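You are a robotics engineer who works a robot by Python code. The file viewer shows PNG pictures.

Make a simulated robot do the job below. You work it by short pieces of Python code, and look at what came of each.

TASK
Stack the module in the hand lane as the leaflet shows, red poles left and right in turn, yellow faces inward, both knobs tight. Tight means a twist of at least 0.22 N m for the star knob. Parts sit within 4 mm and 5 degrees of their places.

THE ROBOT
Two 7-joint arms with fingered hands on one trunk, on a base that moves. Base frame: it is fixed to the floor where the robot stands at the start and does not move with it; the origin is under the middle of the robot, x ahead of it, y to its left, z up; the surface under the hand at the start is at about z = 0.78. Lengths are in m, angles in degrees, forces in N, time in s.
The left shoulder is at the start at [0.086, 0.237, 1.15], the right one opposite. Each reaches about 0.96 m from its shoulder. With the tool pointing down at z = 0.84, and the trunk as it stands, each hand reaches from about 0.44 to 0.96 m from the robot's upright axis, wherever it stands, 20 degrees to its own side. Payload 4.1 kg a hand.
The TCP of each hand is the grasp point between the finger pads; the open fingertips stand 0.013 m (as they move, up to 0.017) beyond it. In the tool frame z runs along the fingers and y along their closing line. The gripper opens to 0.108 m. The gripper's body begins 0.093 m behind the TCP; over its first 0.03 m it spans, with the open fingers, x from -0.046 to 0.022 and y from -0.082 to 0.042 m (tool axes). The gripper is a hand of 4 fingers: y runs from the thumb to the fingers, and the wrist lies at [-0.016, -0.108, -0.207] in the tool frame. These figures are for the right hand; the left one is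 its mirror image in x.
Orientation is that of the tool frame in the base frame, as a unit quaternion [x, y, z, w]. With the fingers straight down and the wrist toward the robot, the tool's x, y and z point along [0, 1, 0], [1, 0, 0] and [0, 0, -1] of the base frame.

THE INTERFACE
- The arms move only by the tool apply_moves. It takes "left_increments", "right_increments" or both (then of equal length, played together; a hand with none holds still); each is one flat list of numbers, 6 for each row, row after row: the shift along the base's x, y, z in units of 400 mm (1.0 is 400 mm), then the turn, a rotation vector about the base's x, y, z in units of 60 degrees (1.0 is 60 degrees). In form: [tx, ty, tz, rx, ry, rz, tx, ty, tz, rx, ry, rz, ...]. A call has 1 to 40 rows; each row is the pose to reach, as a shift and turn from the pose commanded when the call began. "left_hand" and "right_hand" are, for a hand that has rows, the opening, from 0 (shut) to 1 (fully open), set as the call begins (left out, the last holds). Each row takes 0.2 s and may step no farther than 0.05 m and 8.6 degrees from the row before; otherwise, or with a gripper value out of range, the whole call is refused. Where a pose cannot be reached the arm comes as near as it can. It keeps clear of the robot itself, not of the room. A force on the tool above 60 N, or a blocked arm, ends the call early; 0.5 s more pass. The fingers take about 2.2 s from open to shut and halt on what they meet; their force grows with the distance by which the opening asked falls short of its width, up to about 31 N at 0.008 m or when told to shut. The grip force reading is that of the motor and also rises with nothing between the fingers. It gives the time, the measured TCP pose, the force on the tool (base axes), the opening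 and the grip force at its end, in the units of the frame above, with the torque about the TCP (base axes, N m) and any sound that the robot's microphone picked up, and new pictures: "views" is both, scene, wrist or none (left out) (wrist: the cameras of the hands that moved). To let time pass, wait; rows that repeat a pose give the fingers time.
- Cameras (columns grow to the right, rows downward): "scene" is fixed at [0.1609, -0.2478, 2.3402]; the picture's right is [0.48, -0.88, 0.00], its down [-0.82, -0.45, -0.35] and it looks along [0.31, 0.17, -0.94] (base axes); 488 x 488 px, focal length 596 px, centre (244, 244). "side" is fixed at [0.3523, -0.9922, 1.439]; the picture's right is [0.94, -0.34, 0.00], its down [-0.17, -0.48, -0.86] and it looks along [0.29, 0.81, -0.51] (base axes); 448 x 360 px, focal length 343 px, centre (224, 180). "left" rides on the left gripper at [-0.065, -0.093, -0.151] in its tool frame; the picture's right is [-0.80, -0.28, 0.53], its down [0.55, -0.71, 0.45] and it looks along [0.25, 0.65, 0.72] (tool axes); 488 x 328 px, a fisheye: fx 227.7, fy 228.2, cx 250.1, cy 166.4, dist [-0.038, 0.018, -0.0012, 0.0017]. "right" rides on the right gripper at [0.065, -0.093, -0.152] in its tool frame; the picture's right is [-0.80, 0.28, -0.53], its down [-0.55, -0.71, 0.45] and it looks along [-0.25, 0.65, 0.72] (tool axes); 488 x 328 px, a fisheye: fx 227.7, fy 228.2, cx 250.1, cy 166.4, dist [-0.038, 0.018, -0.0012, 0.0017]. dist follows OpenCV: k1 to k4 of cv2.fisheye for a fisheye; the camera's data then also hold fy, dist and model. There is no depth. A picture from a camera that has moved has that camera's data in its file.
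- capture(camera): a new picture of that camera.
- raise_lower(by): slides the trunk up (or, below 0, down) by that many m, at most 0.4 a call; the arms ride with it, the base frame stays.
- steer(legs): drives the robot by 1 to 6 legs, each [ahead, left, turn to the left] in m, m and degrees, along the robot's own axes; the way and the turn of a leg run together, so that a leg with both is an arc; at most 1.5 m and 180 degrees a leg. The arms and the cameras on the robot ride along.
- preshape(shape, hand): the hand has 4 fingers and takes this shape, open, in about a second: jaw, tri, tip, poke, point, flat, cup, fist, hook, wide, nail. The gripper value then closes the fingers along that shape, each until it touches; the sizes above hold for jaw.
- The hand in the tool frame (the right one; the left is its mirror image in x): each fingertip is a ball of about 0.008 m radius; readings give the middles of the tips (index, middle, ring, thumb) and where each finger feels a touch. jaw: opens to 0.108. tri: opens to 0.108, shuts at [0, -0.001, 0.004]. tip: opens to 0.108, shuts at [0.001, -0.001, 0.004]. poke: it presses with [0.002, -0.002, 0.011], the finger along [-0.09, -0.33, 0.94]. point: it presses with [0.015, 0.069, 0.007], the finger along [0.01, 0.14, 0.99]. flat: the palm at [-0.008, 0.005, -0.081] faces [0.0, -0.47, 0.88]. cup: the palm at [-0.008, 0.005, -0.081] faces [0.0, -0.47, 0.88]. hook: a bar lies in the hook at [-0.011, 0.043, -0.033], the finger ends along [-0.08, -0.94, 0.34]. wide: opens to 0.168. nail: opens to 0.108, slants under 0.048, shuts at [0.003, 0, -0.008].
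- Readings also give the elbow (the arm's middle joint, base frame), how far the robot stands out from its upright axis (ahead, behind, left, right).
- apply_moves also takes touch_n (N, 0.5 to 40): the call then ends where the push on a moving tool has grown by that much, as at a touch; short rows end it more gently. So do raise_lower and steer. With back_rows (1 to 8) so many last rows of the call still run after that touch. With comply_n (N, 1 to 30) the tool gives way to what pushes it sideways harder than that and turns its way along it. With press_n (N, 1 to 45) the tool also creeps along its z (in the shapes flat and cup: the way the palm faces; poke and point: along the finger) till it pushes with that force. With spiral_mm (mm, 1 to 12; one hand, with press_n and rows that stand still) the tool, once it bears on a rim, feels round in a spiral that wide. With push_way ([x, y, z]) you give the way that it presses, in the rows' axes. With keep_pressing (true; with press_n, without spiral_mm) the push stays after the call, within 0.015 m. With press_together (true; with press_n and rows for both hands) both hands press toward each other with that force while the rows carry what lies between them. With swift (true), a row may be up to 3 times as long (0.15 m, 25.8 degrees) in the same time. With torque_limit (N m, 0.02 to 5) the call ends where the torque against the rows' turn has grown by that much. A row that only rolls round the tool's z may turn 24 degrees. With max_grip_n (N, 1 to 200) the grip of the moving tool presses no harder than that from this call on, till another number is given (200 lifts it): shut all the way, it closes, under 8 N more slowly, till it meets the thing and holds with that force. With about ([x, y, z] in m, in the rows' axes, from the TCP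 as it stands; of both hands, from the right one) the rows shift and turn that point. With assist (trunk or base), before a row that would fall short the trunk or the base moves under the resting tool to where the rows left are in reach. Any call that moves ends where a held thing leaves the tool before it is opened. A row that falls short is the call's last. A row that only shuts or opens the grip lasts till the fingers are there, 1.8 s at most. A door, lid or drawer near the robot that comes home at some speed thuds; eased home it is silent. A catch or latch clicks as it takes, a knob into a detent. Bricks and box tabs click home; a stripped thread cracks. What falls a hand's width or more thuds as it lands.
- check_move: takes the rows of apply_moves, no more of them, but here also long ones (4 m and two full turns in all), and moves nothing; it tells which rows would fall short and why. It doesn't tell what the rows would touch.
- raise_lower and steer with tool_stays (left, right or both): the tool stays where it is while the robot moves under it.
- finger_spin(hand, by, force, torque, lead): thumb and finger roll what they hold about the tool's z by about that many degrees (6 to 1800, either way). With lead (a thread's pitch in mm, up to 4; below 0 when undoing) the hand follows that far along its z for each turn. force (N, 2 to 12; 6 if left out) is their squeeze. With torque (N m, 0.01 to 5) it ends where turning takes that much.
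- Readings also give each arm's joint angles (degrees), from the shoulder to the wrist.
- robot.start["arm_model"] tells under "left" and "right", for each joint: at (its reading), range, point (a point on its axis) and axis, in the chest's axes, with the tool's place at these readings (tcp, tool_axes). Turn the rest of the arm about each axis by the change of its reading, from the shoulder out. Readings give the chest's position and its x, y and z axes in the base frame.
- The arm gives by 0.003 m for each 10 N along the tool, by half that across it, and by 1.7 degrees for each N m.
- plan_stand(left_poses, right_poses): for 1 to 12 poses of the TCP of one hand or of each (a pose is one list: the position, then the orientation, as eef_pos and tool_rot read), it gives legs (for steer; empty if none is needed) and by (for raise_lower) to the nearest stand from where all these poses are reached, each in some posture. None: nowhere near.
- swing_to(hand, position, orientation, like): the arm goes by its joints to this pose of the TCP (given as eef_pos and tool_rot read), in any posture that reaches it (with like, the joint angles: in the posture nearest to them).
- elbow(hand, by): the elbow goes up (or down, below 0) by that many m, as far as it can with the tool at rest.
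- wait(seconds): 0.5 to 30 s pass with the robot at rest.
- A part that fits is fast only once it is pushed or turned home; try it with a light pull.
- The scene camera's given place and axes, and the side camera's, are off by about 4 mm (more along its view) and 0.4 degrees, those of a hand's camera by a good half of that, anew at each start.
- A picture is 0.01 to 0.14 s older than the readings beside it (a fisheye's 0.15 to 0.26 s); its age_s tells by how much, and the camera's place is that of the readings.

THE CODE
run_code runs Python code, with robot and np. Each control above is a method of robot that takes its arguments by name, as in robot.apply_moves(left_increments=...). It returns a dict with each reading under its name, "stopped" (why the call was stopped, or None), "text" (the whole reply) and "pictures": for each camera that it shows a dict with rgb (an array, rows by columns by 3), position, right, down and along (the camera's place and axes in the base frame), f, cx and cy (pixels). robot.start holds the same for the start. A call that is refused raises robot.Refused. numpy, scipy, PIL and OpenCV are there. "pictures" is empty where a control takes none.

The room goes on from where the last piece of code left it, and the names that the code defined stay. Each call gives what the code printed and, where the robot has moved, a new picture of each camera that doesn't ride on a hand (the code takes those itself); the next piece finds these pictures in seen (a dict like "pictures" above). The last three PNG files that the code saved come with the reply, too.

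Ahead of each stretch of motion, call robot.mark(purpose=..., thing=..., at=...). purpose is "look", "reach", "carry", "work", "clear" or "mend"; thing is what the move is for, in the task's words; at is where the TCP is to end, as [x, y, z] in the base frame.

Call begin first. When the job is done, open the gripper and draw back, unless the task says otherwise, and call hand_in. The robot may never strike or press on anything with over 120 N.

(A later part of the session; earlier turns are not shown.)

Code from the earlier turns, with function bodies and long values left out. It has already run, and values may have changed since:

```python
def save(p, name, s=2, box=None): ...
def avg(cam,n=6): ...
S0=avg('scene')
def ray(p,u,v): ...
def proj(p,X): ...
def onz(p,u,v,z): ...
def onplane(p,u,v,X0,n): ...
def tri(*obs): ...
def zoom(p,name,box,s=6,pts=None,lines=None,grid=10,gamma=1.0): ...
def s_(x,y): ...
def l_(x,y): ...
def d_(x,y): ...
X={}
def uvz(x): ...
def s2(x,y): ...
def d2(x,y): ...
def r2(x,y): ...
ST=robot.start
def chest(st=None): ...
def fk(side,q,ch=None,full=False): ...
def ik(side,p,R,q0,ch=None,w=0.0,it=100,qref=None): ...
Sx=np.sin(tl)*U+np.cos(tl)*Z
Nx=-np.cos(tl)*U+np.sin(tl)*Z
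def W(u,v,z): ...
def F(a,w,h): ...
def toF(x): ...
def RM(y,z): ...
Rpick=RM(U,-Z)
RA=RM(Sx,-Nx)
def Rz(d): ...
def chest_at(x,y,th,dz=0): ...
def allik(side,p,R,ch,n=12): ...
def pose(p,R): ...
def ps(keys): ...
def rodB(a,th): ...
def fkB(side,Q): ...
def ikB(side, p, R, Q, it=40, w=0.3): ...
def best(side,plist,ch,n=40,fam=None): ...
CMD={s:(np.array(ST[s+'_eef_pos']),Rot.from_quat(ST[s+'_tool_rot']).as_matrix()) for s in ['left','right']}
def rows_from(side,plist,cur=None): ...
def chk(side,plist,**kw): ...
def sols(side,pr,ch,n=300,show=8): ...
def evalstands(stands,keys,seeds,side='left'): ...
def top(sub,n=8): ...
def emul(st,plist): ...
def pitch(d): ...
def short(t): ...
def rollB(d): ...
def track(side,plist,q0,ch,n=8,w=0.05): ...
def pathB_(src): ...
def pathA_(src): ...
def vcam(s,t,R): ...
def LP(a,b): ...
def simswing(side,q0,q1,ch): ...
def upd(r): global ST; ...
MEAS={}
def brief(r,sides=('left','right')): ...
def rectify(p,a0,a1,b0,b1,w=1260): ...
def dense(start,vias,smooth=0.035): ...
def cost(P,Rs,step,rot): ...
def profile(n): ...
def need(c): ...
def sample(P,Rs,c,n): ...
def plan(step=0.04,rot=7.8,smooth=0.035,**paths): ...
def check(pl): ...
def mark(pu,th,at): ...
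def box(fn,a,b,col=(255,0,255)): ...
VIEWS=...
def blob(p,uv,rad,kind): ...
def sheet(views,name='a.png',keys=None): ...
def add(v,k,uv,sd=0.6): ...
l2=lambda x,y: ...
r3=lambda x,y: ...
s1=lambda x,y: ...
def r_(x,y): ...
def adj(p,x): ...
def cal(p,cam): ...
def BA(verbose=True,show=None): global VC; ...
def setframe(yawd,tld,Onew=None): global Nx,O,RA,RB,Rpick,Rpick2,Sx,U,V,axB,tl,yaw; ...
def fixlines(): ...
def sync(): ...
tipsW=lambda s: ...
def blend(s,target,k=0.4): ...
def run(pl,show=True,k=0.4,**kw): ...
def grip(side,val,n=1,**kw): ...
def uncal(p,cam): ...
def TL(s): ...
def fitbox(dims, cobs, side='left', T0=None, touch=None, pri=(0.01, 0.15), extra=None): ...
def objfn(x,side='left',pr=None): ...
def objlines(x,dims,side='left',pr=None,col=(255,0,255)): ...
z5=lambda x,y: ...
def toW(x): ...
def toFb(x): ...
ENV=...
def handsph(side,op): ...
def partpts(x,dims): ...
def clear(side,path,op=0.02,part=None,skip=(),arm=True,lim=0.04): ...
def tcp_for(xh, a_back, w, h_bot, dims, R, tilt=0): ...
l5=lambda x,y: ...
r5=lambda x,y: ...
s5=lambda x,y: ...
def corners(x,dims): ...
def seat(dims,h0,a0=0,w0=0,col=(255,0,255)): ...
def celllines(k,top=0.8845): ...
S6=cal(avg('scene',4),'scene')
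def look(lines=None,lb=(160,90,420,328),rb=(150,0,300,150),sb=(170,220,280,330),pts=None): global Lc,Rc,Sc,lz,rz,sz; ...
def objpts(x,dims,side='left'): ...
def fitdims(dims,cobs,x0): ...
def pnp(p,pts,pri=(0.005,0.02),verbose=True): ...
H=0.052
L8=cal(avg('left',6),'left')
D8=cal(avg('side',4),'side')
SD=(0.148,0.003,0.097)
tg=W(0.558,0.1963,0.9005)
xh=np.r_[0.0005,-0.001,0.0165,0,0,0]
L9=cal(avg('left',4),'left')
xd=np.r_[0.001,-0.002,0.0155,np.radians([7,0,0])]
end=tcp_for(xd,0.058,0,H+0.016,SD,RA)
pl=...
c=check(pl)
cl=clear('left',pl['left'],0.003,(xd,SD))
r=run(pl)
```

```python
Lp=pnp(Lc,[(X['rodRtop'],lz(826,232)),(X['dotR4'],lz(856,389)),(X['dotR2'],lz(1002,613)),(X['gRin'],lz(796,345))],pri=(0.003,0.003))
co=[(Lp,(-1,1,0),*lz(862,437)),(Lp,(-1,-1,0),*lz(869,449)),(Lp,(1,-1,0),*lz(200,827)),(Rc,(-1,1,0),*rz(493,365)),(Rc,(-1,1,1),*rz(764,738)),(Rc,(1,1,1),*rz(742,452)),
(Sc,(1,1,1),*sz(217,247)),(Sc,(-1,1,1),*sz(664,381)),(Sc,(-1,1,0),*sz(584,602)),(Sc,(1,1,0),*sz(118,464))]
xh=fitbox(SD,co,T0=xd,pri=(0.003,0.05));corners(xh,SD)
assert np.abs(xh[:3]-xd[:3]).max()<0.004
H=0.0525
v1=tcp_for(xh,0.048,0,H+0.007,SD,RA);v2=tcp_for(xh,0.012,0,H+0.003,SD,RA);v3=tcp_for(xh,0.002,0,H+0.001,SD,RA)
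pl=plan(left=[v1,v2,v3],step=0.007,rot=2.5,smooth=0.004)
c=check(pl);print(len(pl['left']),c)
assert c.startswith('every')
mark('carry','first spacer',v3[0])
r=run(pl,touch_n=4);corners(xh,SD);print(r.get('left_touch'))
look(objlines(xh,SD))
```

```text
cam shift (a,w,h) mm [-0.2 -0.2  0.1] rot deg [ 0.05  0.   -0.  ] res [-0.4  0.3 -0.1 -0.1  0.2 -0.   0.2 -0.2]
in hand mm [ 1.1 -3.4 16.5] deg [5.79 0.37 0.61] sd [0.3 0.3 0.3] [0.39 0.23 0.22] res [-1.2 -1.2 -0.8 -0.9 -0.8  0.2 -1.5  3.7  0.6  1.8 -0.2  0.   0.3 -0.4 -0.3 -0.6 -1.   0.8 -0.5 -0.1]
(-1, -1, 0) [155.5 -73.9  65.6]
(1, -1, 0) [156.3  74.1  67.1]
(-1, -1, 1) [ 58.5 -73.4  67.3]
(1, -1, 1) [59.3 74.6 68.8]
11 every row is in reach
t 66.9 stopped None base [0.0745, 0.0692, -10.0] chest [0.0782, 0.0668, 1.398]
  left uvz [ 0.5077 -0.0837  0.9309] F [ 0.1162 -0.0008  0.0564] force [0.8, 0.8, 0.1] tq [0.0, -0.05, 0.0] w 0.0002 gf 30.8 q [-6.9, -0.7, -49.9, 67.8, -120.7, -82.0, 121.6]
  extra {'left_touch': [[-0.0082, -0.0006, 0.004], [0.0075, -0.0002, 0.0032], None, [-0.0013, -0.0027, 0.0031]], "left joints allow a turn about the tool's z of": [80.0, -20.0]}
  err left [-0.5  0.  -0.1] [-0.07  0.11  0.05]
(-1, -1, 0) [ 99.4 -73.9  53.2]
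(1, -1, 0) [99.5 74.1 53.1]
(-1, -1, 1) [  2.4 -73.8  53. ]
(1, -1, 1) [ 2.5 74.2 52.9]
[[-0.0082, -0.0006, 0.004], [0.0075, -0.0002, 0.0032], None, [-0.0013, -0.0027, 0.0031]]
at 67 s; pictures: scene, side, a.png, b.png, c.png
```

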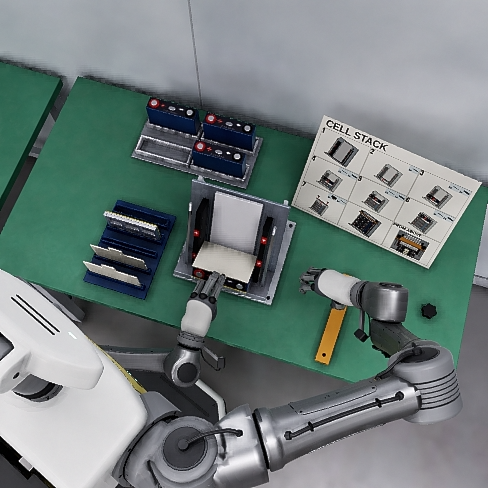

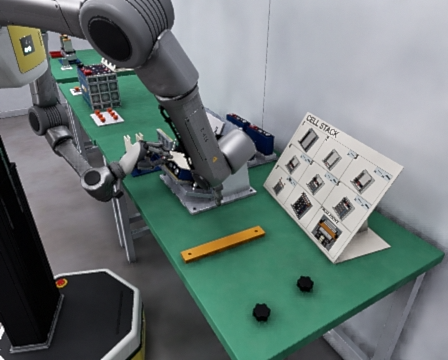

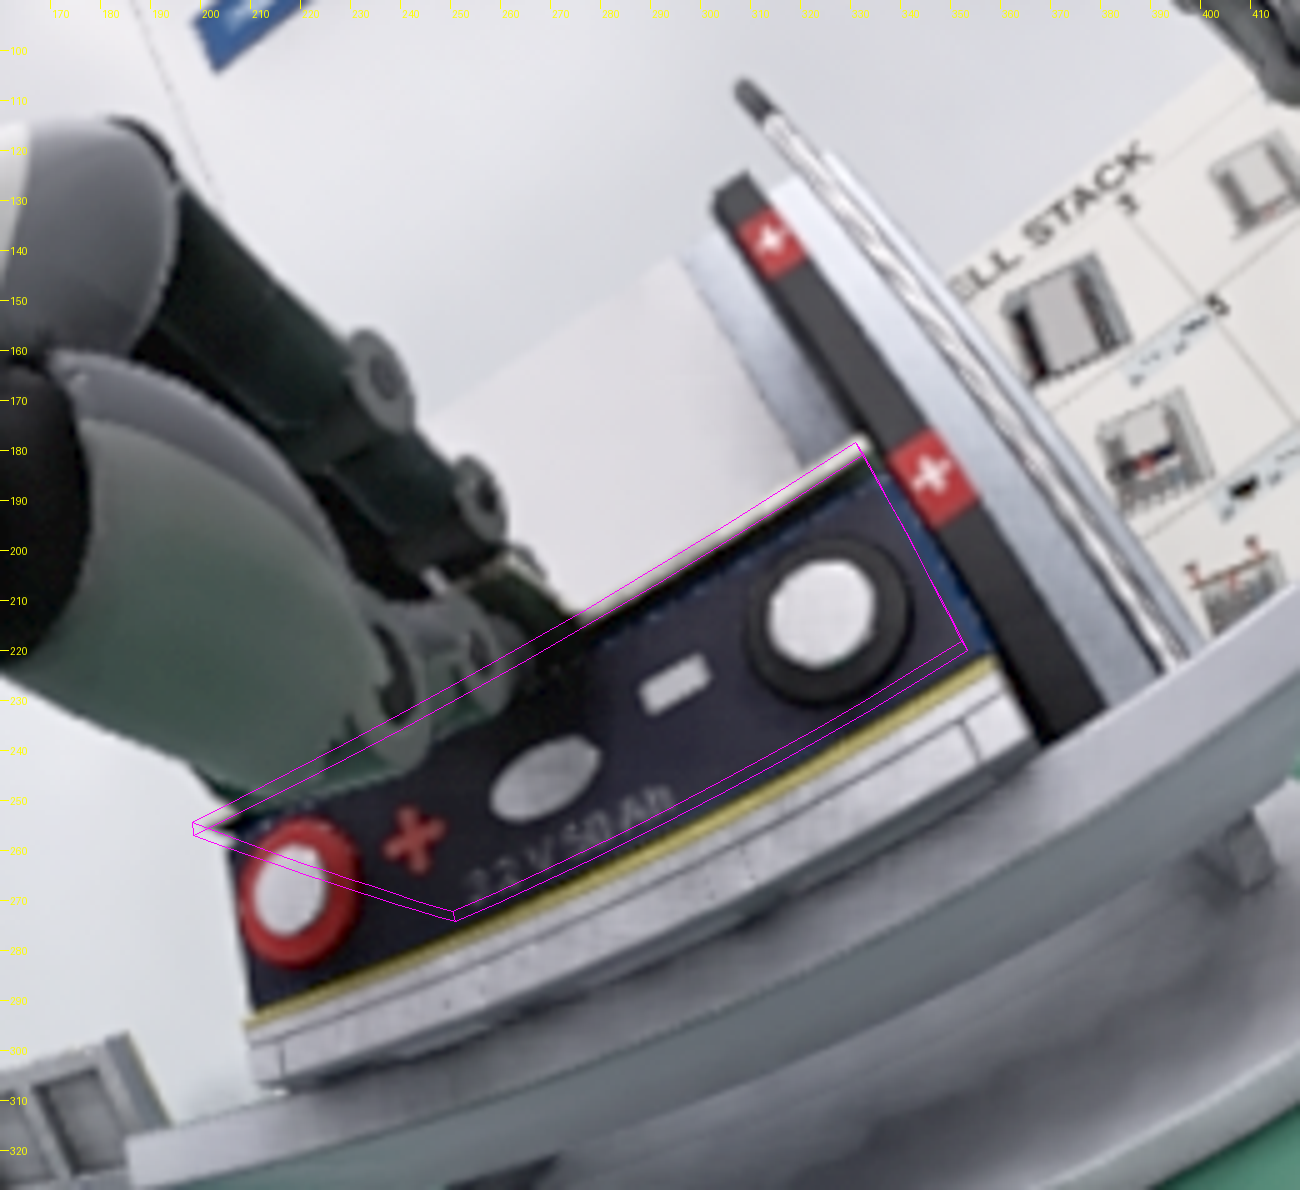

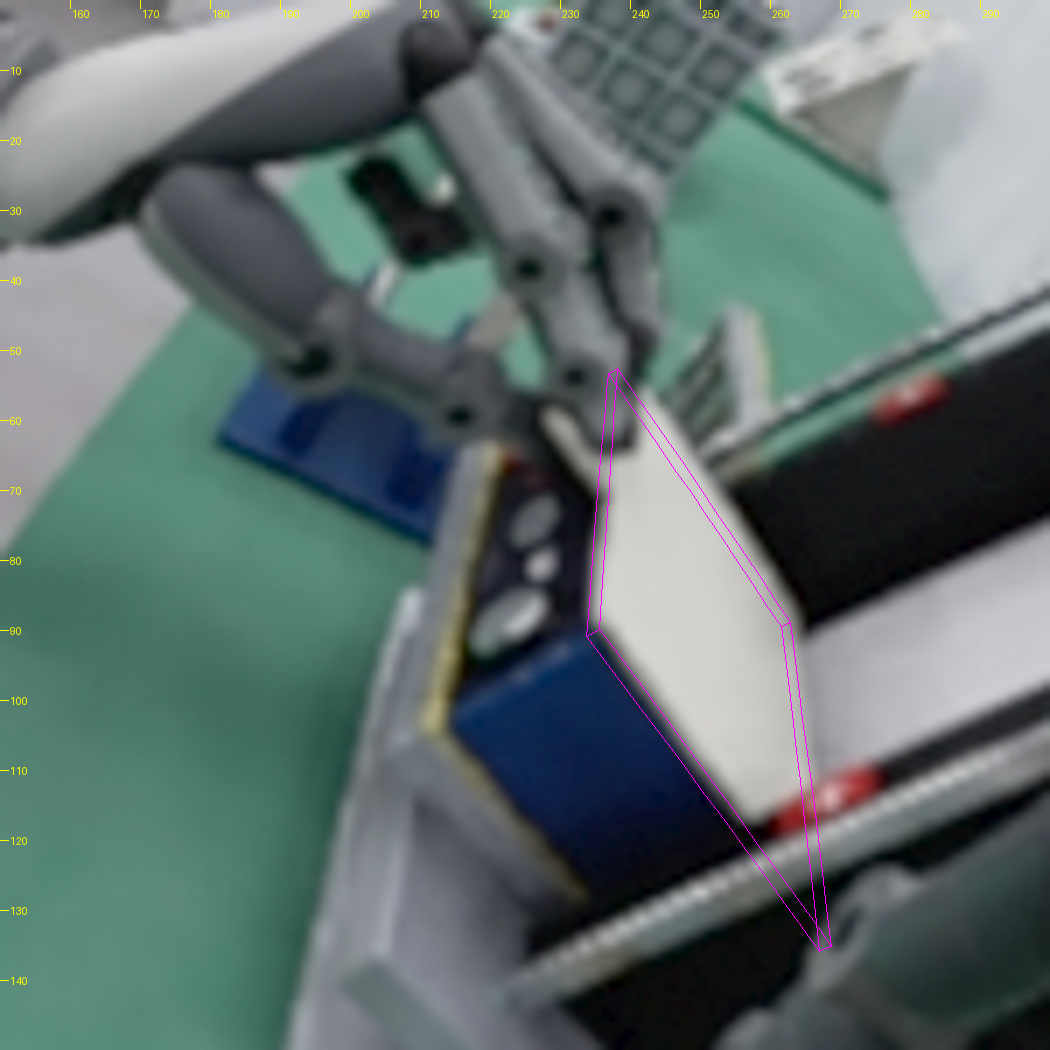

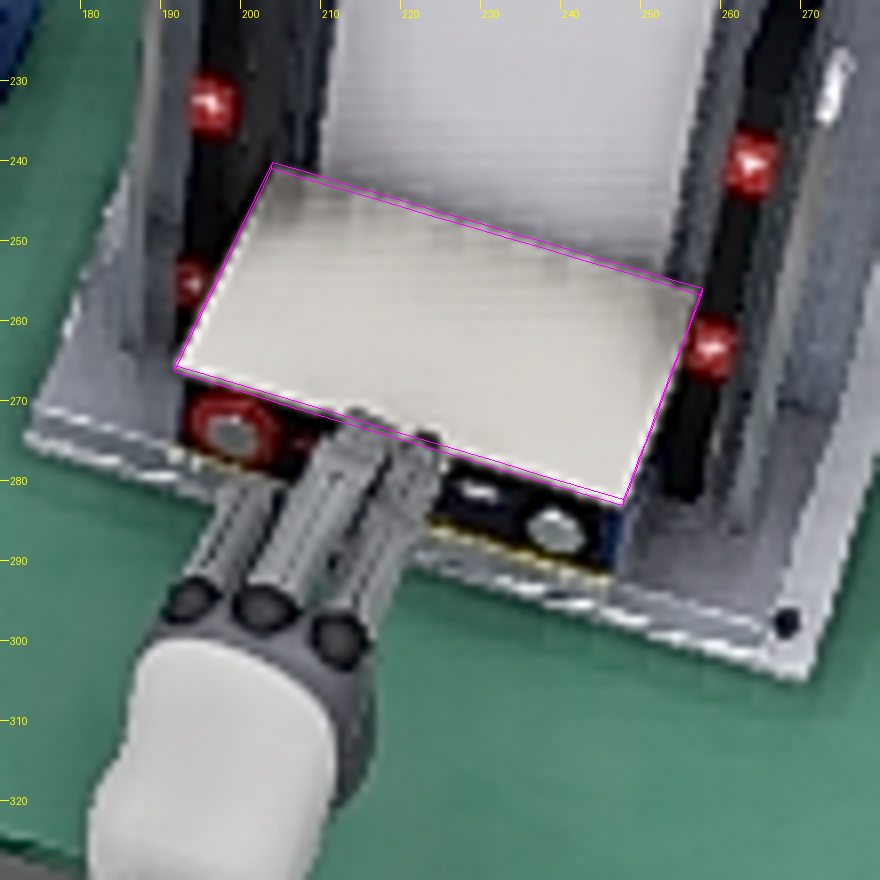

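```python
mark('clear','first spacer',MEAS['left'][0])
p0,R0_=CMD['left']
r=run({'left':[(p0-0.002*Sx,R0_)]*3},left_hand=0.2)
H=0.0555
look(seat(SD,0.0525))
```

```text
t 68.0 stopped None base [0.0745, 0.0692, -10.0] chest [0.078, 0.0668, 1.398]
  left uvz [ 0.506  -0.0845  0.9293] F [ 0.1171 -0.0016  0.0543] force [-0.4, 0.2, 0.2] tq [0.0, 0.02, -0.05] w 0.0201 gf 0.1 q [-6.9, -0.7, -49.9, 67.3, -120.7, -82.2, 121.9]
  extra {'left_mean force': [0.1, 0.01, 0.1], 'right_mean force': [0.06, 0.03, 0.43], "left joints allow a turn about the tool's z of": [80.0, -20.0]}
  err left [-1.  -0.9  0.1] [-0.07  0.18 -0.08]
at 68 s; pictures: scene, side, a.png, b.png, c.png
```

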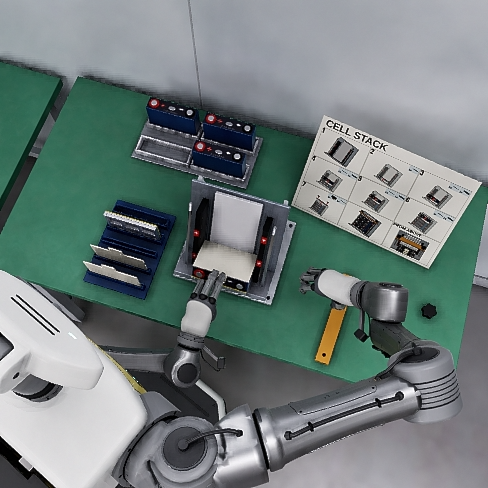

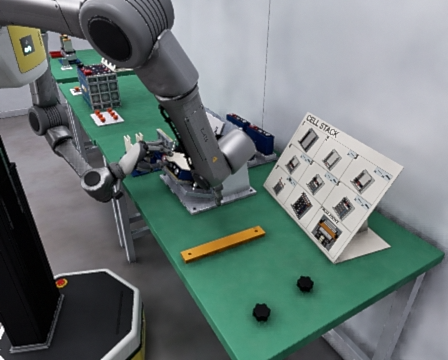

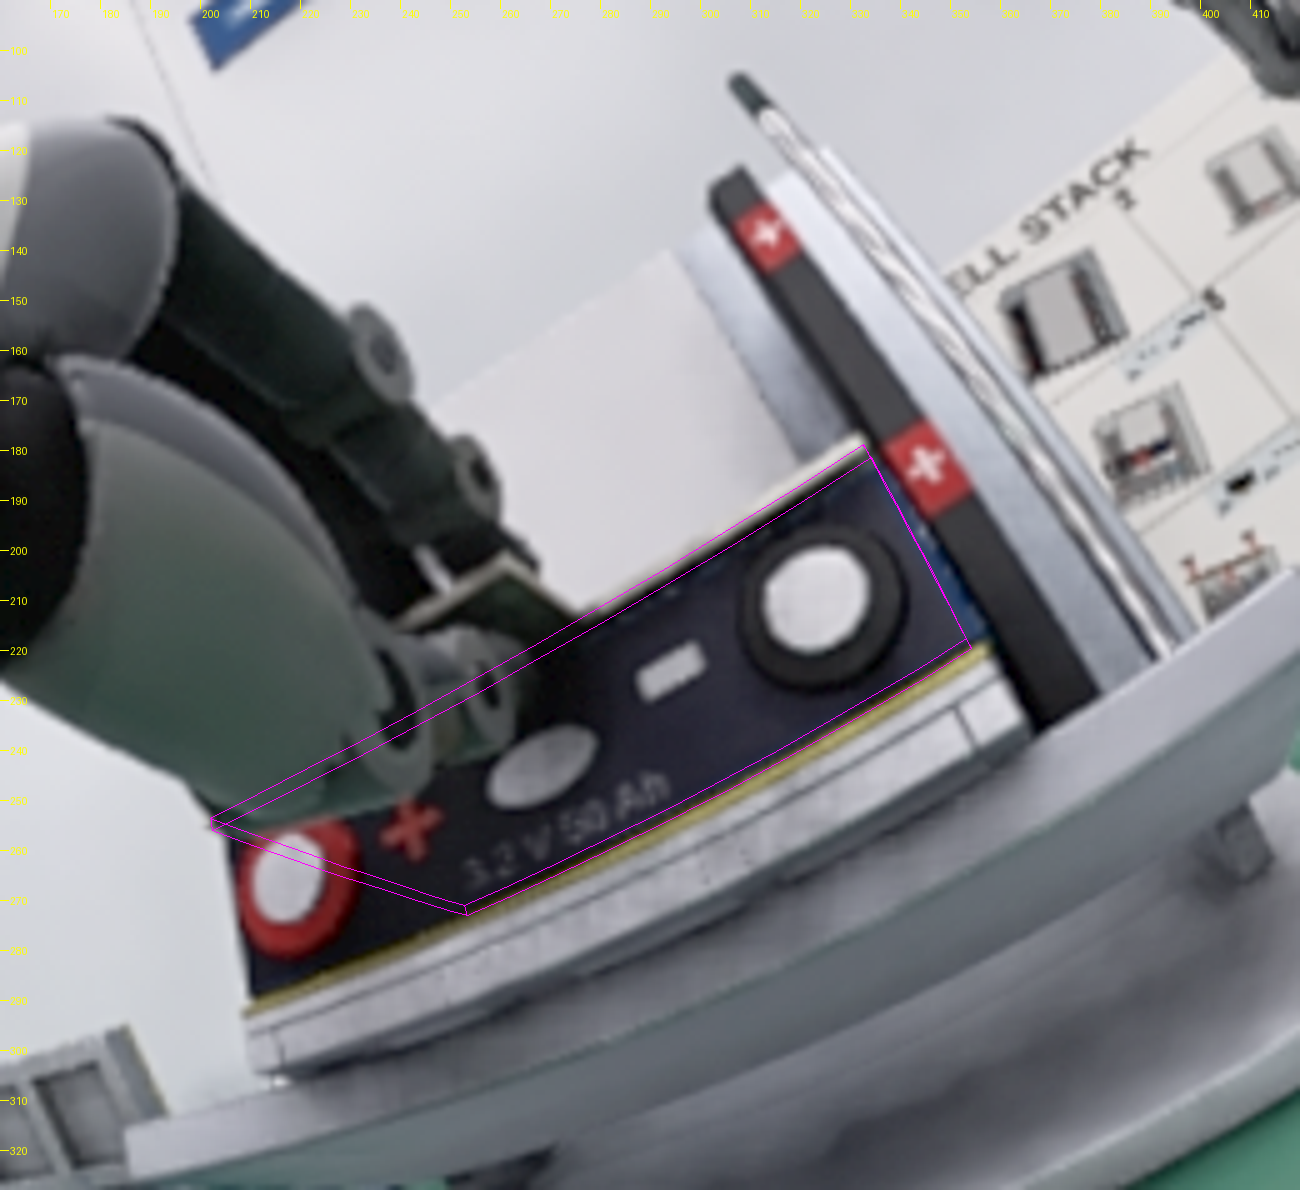

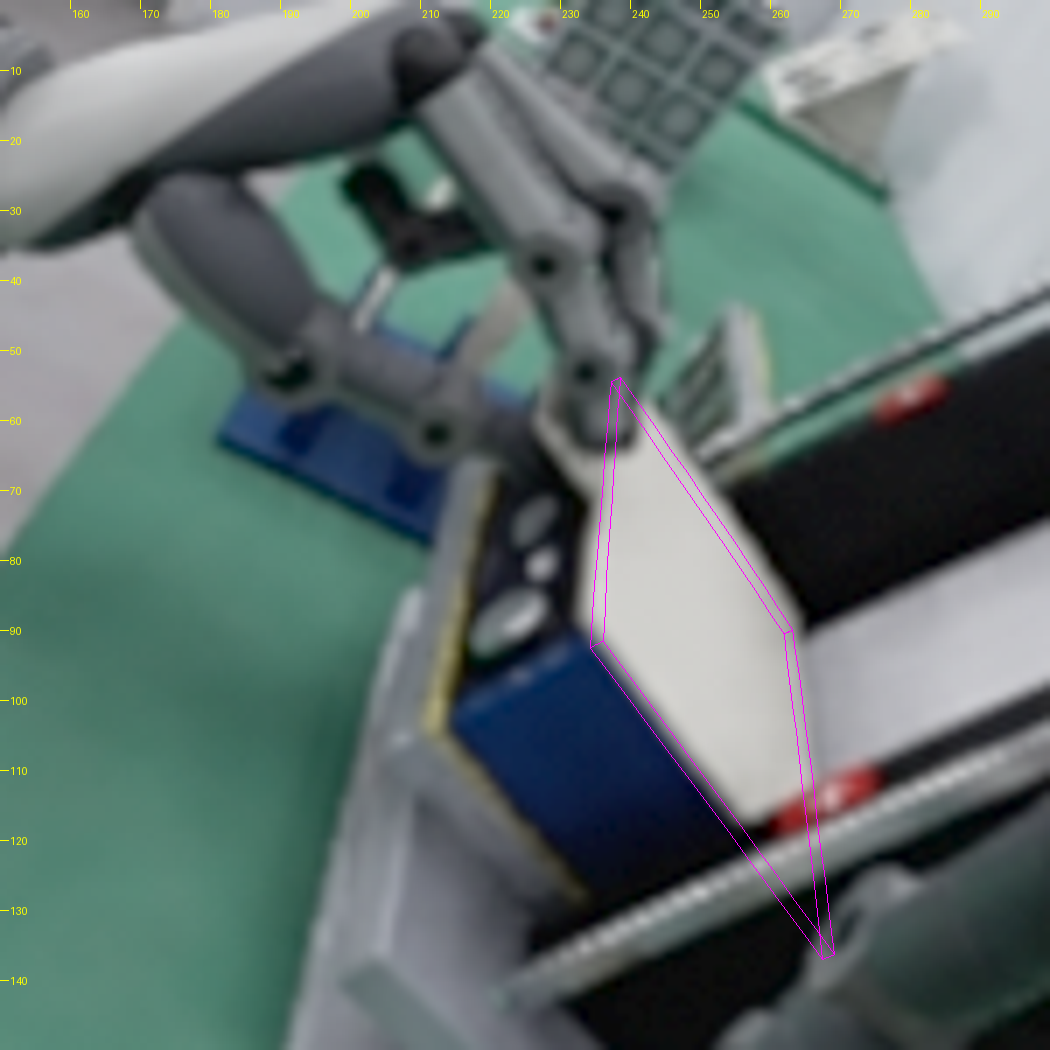

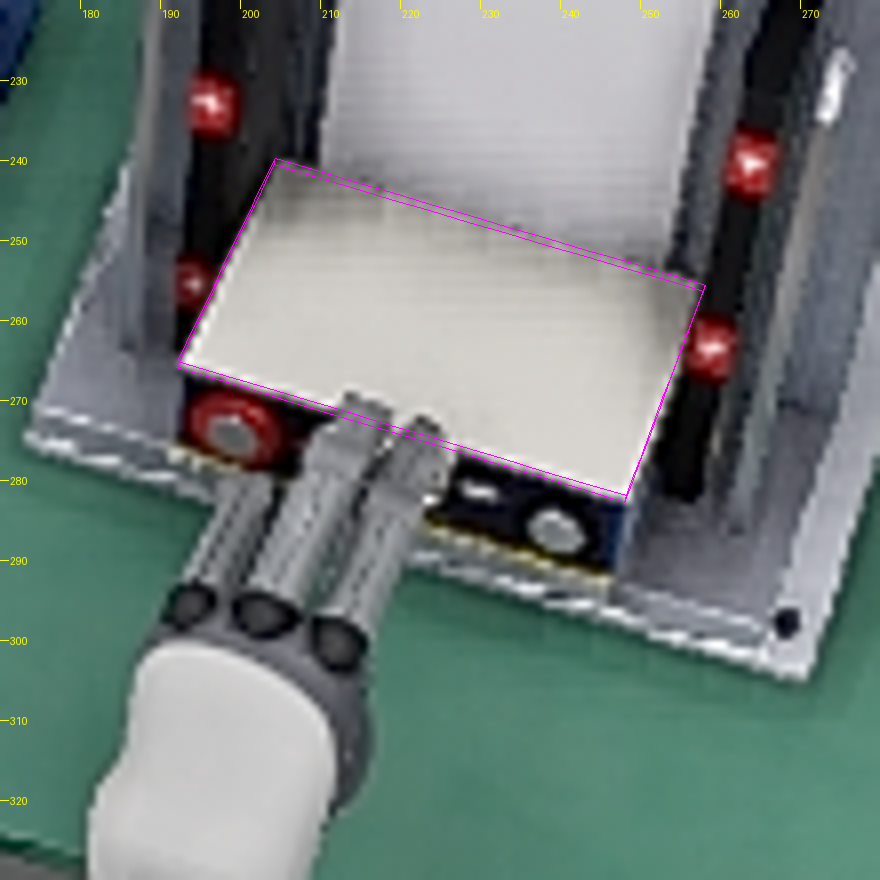

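```python
fitdims(SD,co,xd+np.r_[0,0,-0.056,0,0,0])
Lc=cal(avg('left',8),'left');Rc=cal(avg('right',8),'right')
zoom(Lc,'a.png',(230,160,370,260),9,gamma=0.55);zoom(Rc,'b.png',(205,45,285,135),12,gamma=1.0)
a=Sc['rgb'].astype(float);q=dict(Sc);q['rgb']=np.clip((a-90)*2,0,255).astype(np.uint8);zoom(q,'c.png',(185,230,265,295),13)
```

```text
[  1.   17.3 -37.2] [4.61 0.71 1.33] [147.5   3.8  95.8] [-1.5 -1.6 -0.3 -0.   0.1  0.2 -1.   3.5  0.1  0.6 -0.3 -0.8  0.5 -0.  -0.4 -0.1 -0.9  0.6 -0.  -0.4]
at 68 s; pictures: a.png, b.png, c.png
```

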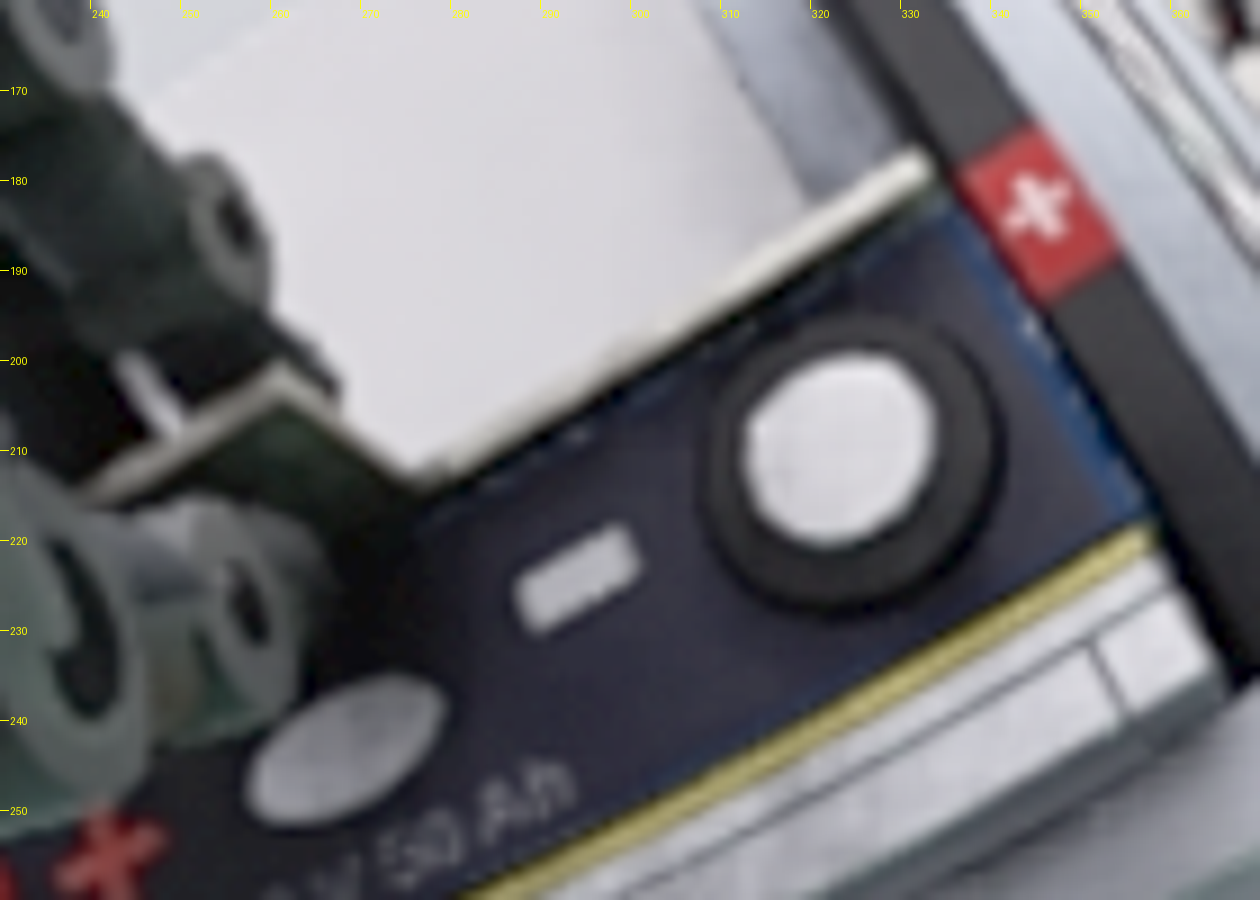

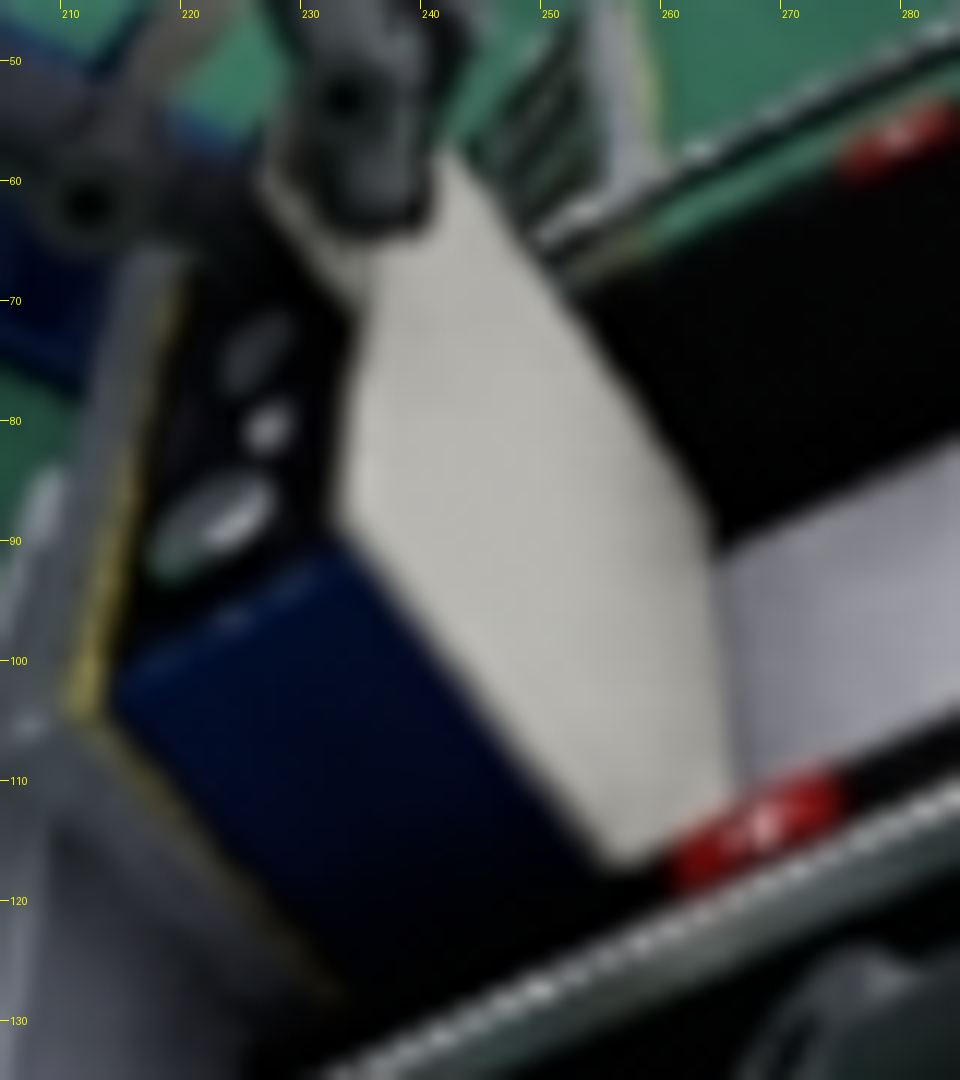

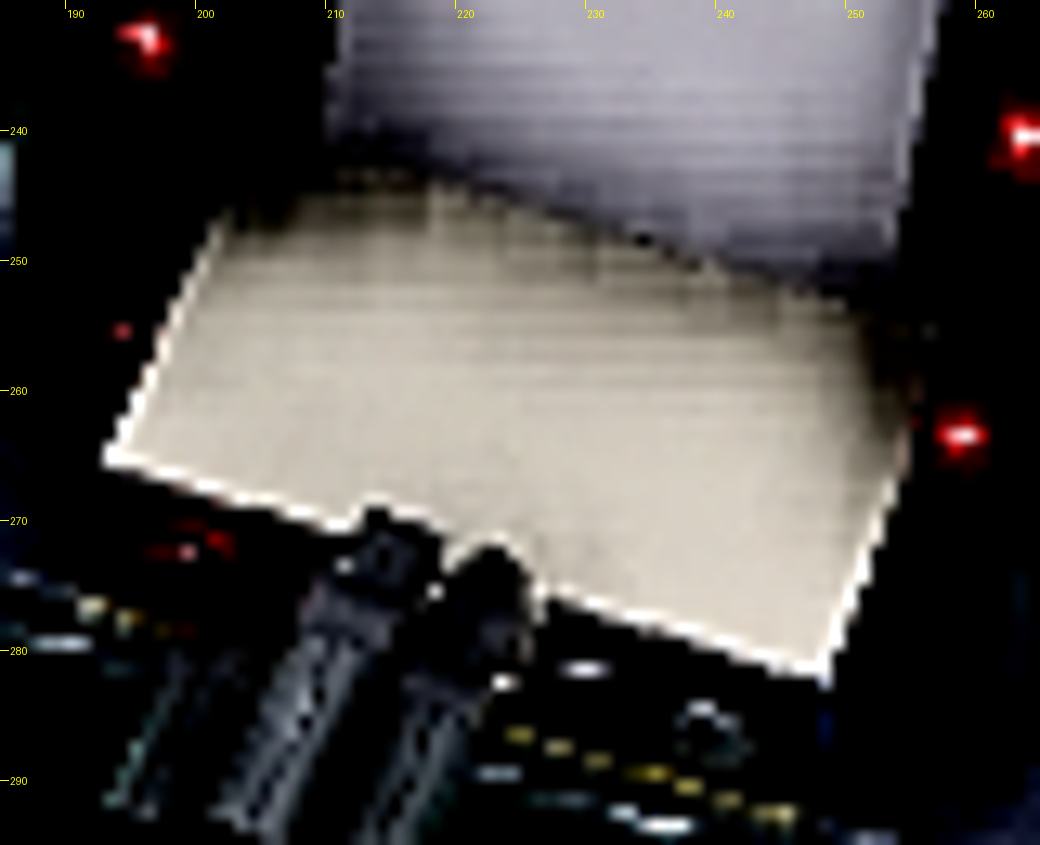

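```python
print(uvz(tri((VC['S'],*s1(967,243)),(VC['D'],*d_(790,229)[1:]))[0]),uvz(tri((VC['S'],*s1(285,48)),(VC['L0'],*l_(546,292)[1:]))[0]))
print('gusset foot',uvz(onz(VC['D'],*d_(838,585)[1:],0.793)),uvz(onz(VC['L2'],918/2.5,295/2.5,0.793)))
ENV['stack']=('F',(0,-0.074,0),(0.102,0.074,H));ENV['tab']=('F',(0,-0.018,H-0.0035),(0.124,0.018,H))
sync();p0,R0_=CMD['left']
tD=W(0.872,0.0368,0.93)
pl=plan(left=[(p0+0.04*Nx,R0_),(F(0.165,0.12,0.135),pitch(-18)@RA),(W(0.6,0.2,1.01),pitch(22)@Rpick),(W(0.79,0.17,1.02),Rpick),(W(0.872,0.05,0.99),Rpick),(tD,Rpick)],smooth=0.022)
c=check(pl);cl=clear('left',pl['left'],0.04,None,lim=0.06);print(len(pl['left']),c,cl)
print(clear('left',pl['left']+[(W(0.872,0.0368,0.873),Rpick)],0.04,None,lim=0.06))
```

```text
[ 0.7203 -0.1919  1.0273] [0.7173 0.0267 1.0317]
gusset foot [ 0.7638 -0.1906  0.793 ] [0.7678 0.0262 0.793 ]
21 every row is in reach {'hand-floor': (np.float64(29.9), np.float64(0.0)), 'hand-back': (np.float64(50.7), np.float64(1.0)), 'hand-wedge': (np.float64(32.1), np.float64(1.0)), 'hand-D': (np.float64(29.1), np.float64(1.0)), 'hand-B': (np.float64(49.8), np.float64(1.0)), 'hand-stack': (np.float64(1.4), np.float64(0.0)), 'hand-tab': (np.float64(16.2), np.float64(0.02)), 'arm-back': (np.float64(56.4), np.float64(1.0)), 'arm-wedge': (np.float64(52.9), np.float64(1.0)), 'q_end': [33.0, 21.0, -30.0, 75.0, 5.0, -70.0, 55.0], 'minmargin': 10}
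{'hand-floor': (np.float64(29.9), np.float64(0.0)), 'hand-back': (np.float64(8.1), np.float64(1.0)), 'hand-white': (np.float64(49.5), np.float64(1.0)), 'hand-wedge': (np.float64(-11.7), np.float64(1.0)), 'hand-tray': (np.float64(52.0), np.float64(1.0)), 'hand-D': (np.float64(-1.0), np.float64(0.98)), 'hand-B': (np.float64(20.3), np.float64(1.0)), 'hand-stack': (np.float64(1.4), np.float64(0.0)), 'hand-tab': (np.float64(16.2), np.float64(0.02)), 'arm-back': (np.float64(8.7), np.float64(1.0)), 'arm-rodL': (np.float64(49.7), np.float64(1.0)), 'arm-wedge': (np.float64(3.3), np.float64(1.0)), 'q_end': [32.0, 19.0, -32.0, 65.0, 3.0, -61.0, 57.0], 'minmargin': 10}
at 68 s; pictures: scene, side
```

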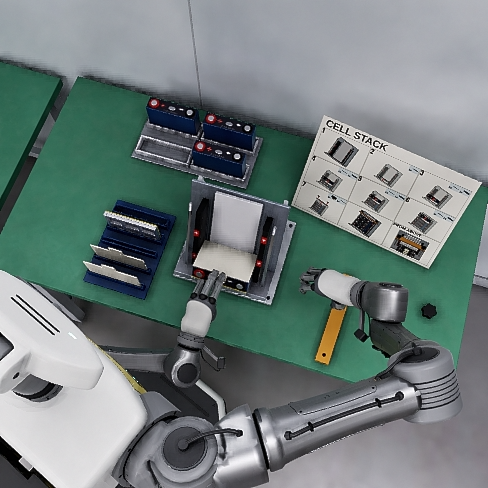

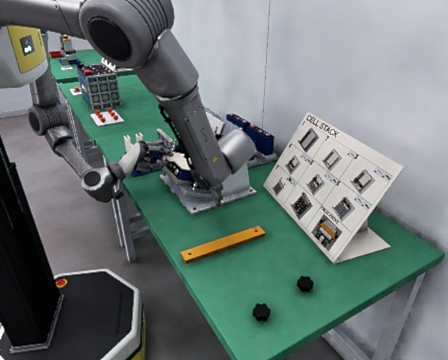

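```python
def cyl(c0,c1,r,col=(255,0,255)):
    a=(c1-c0)/np.linalg.norm(c1-c0);e1=np.cross(a,[0.3,0.5,0.8]);e1/=np.linalg.norm(e1);e2=np.cross(a,e1);L=[]
    ring=[r*(np.cos(t)*e1+np.sin(t)*e2) for t in np.linspace(0,2*np.pi,17)]
    for i in range(16):
        L+=[(c0+ring[i],c0+ring[i+1],col),(c1+ring[i],c1+ring[i+1],col)]
        if i%4==0: L.append((c0+ring[i],c1+ring[i],col))
    return L
def wrist(side,q,ch,tcp=None):
    p,R,pts,ax=fk(side,q,ch,True)
    if tcp is not None: pts=pts+(np.array(tcp)-p)
    w=pts[5];a6=ax[5]*np.sign((pts[4]-w)@ax[5]);off=(pts[4]-w)@a6;a7=(pts[6]-w)/np.linalg.norm(pts[6]-w);f=w+off*a6;a5=(pts[4]-f)/np.linalg.norm(pts[4]-f)
    return w,a6,a7,f,a5,pts
def wl(side,q,ch,tcp=None):
    w,a6,a7,f,a5,pts=wrist(side,q,ch,tcp)
    return cyl(w-0.07*a6,w+0.03*a6,0.043)+cyl(w,w+0.075*a7,0.04,(0,255,255))+cyl(f-0.03*a6,f+0.035*a6,0.043,(255,255,0))+cyl(f,f+0.22*a5,0.04,(0,255,0))
st0=robot.start
zoom(VC['S0'],'a.png',(200,160,400,360),5,lines=wl('right',st0['right_joint angles'],chest(st0),st0['right_eef_pos']))
zoom(S6,'b.png',(20,70,200,220),6,lines=wl('left',[25.4,48.5,-40.0,88.5,21.1,-60.8,63.3],chest(),W(0.872,0.2071,0.93)))
zoom(cal(avg('side',2),'side'),'c.png',(20,90,170,220),7,lines=wl('left',ST['left_joint angles'],chest(),ST['left_eef_pos']))
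```

```text
Traceback (most recent call last):
  File "code56", line 18, in <module>
    zoom(VC['S0'],'a.png',(200,160,400,360),5,lines=wl('right',st0['right_joint angles'],chest(st0),st0['right_eef_pos']))
         ~~^^^^^^
KeyError: 'S0'
at 68 s; pictures: none, as the robot has not moved
```

```python
zoom(cal(S0,'scene'),'a.png',(200,160,400,360),5,lines=wl('right',st0['right_joint angles'],chest(st0),st0['right_eef_pos']))
zoom(S6,'b.png',(20,70,200,220),6,lines=wl('left',[25.4,48.5,-40.0,88.5,21.1,-60.8,63.3],chest(),W(0.872,0.2071,0.93)))
zoom(cal(avg('side',2),'side'),'c.png',(20,90,170,220),7,lines=wl('left',ST['left_joint angles'],chest(),ST['left_eef_pos']))
```

```text
at 68 s; pictures: a.png, b.png, c.png
```

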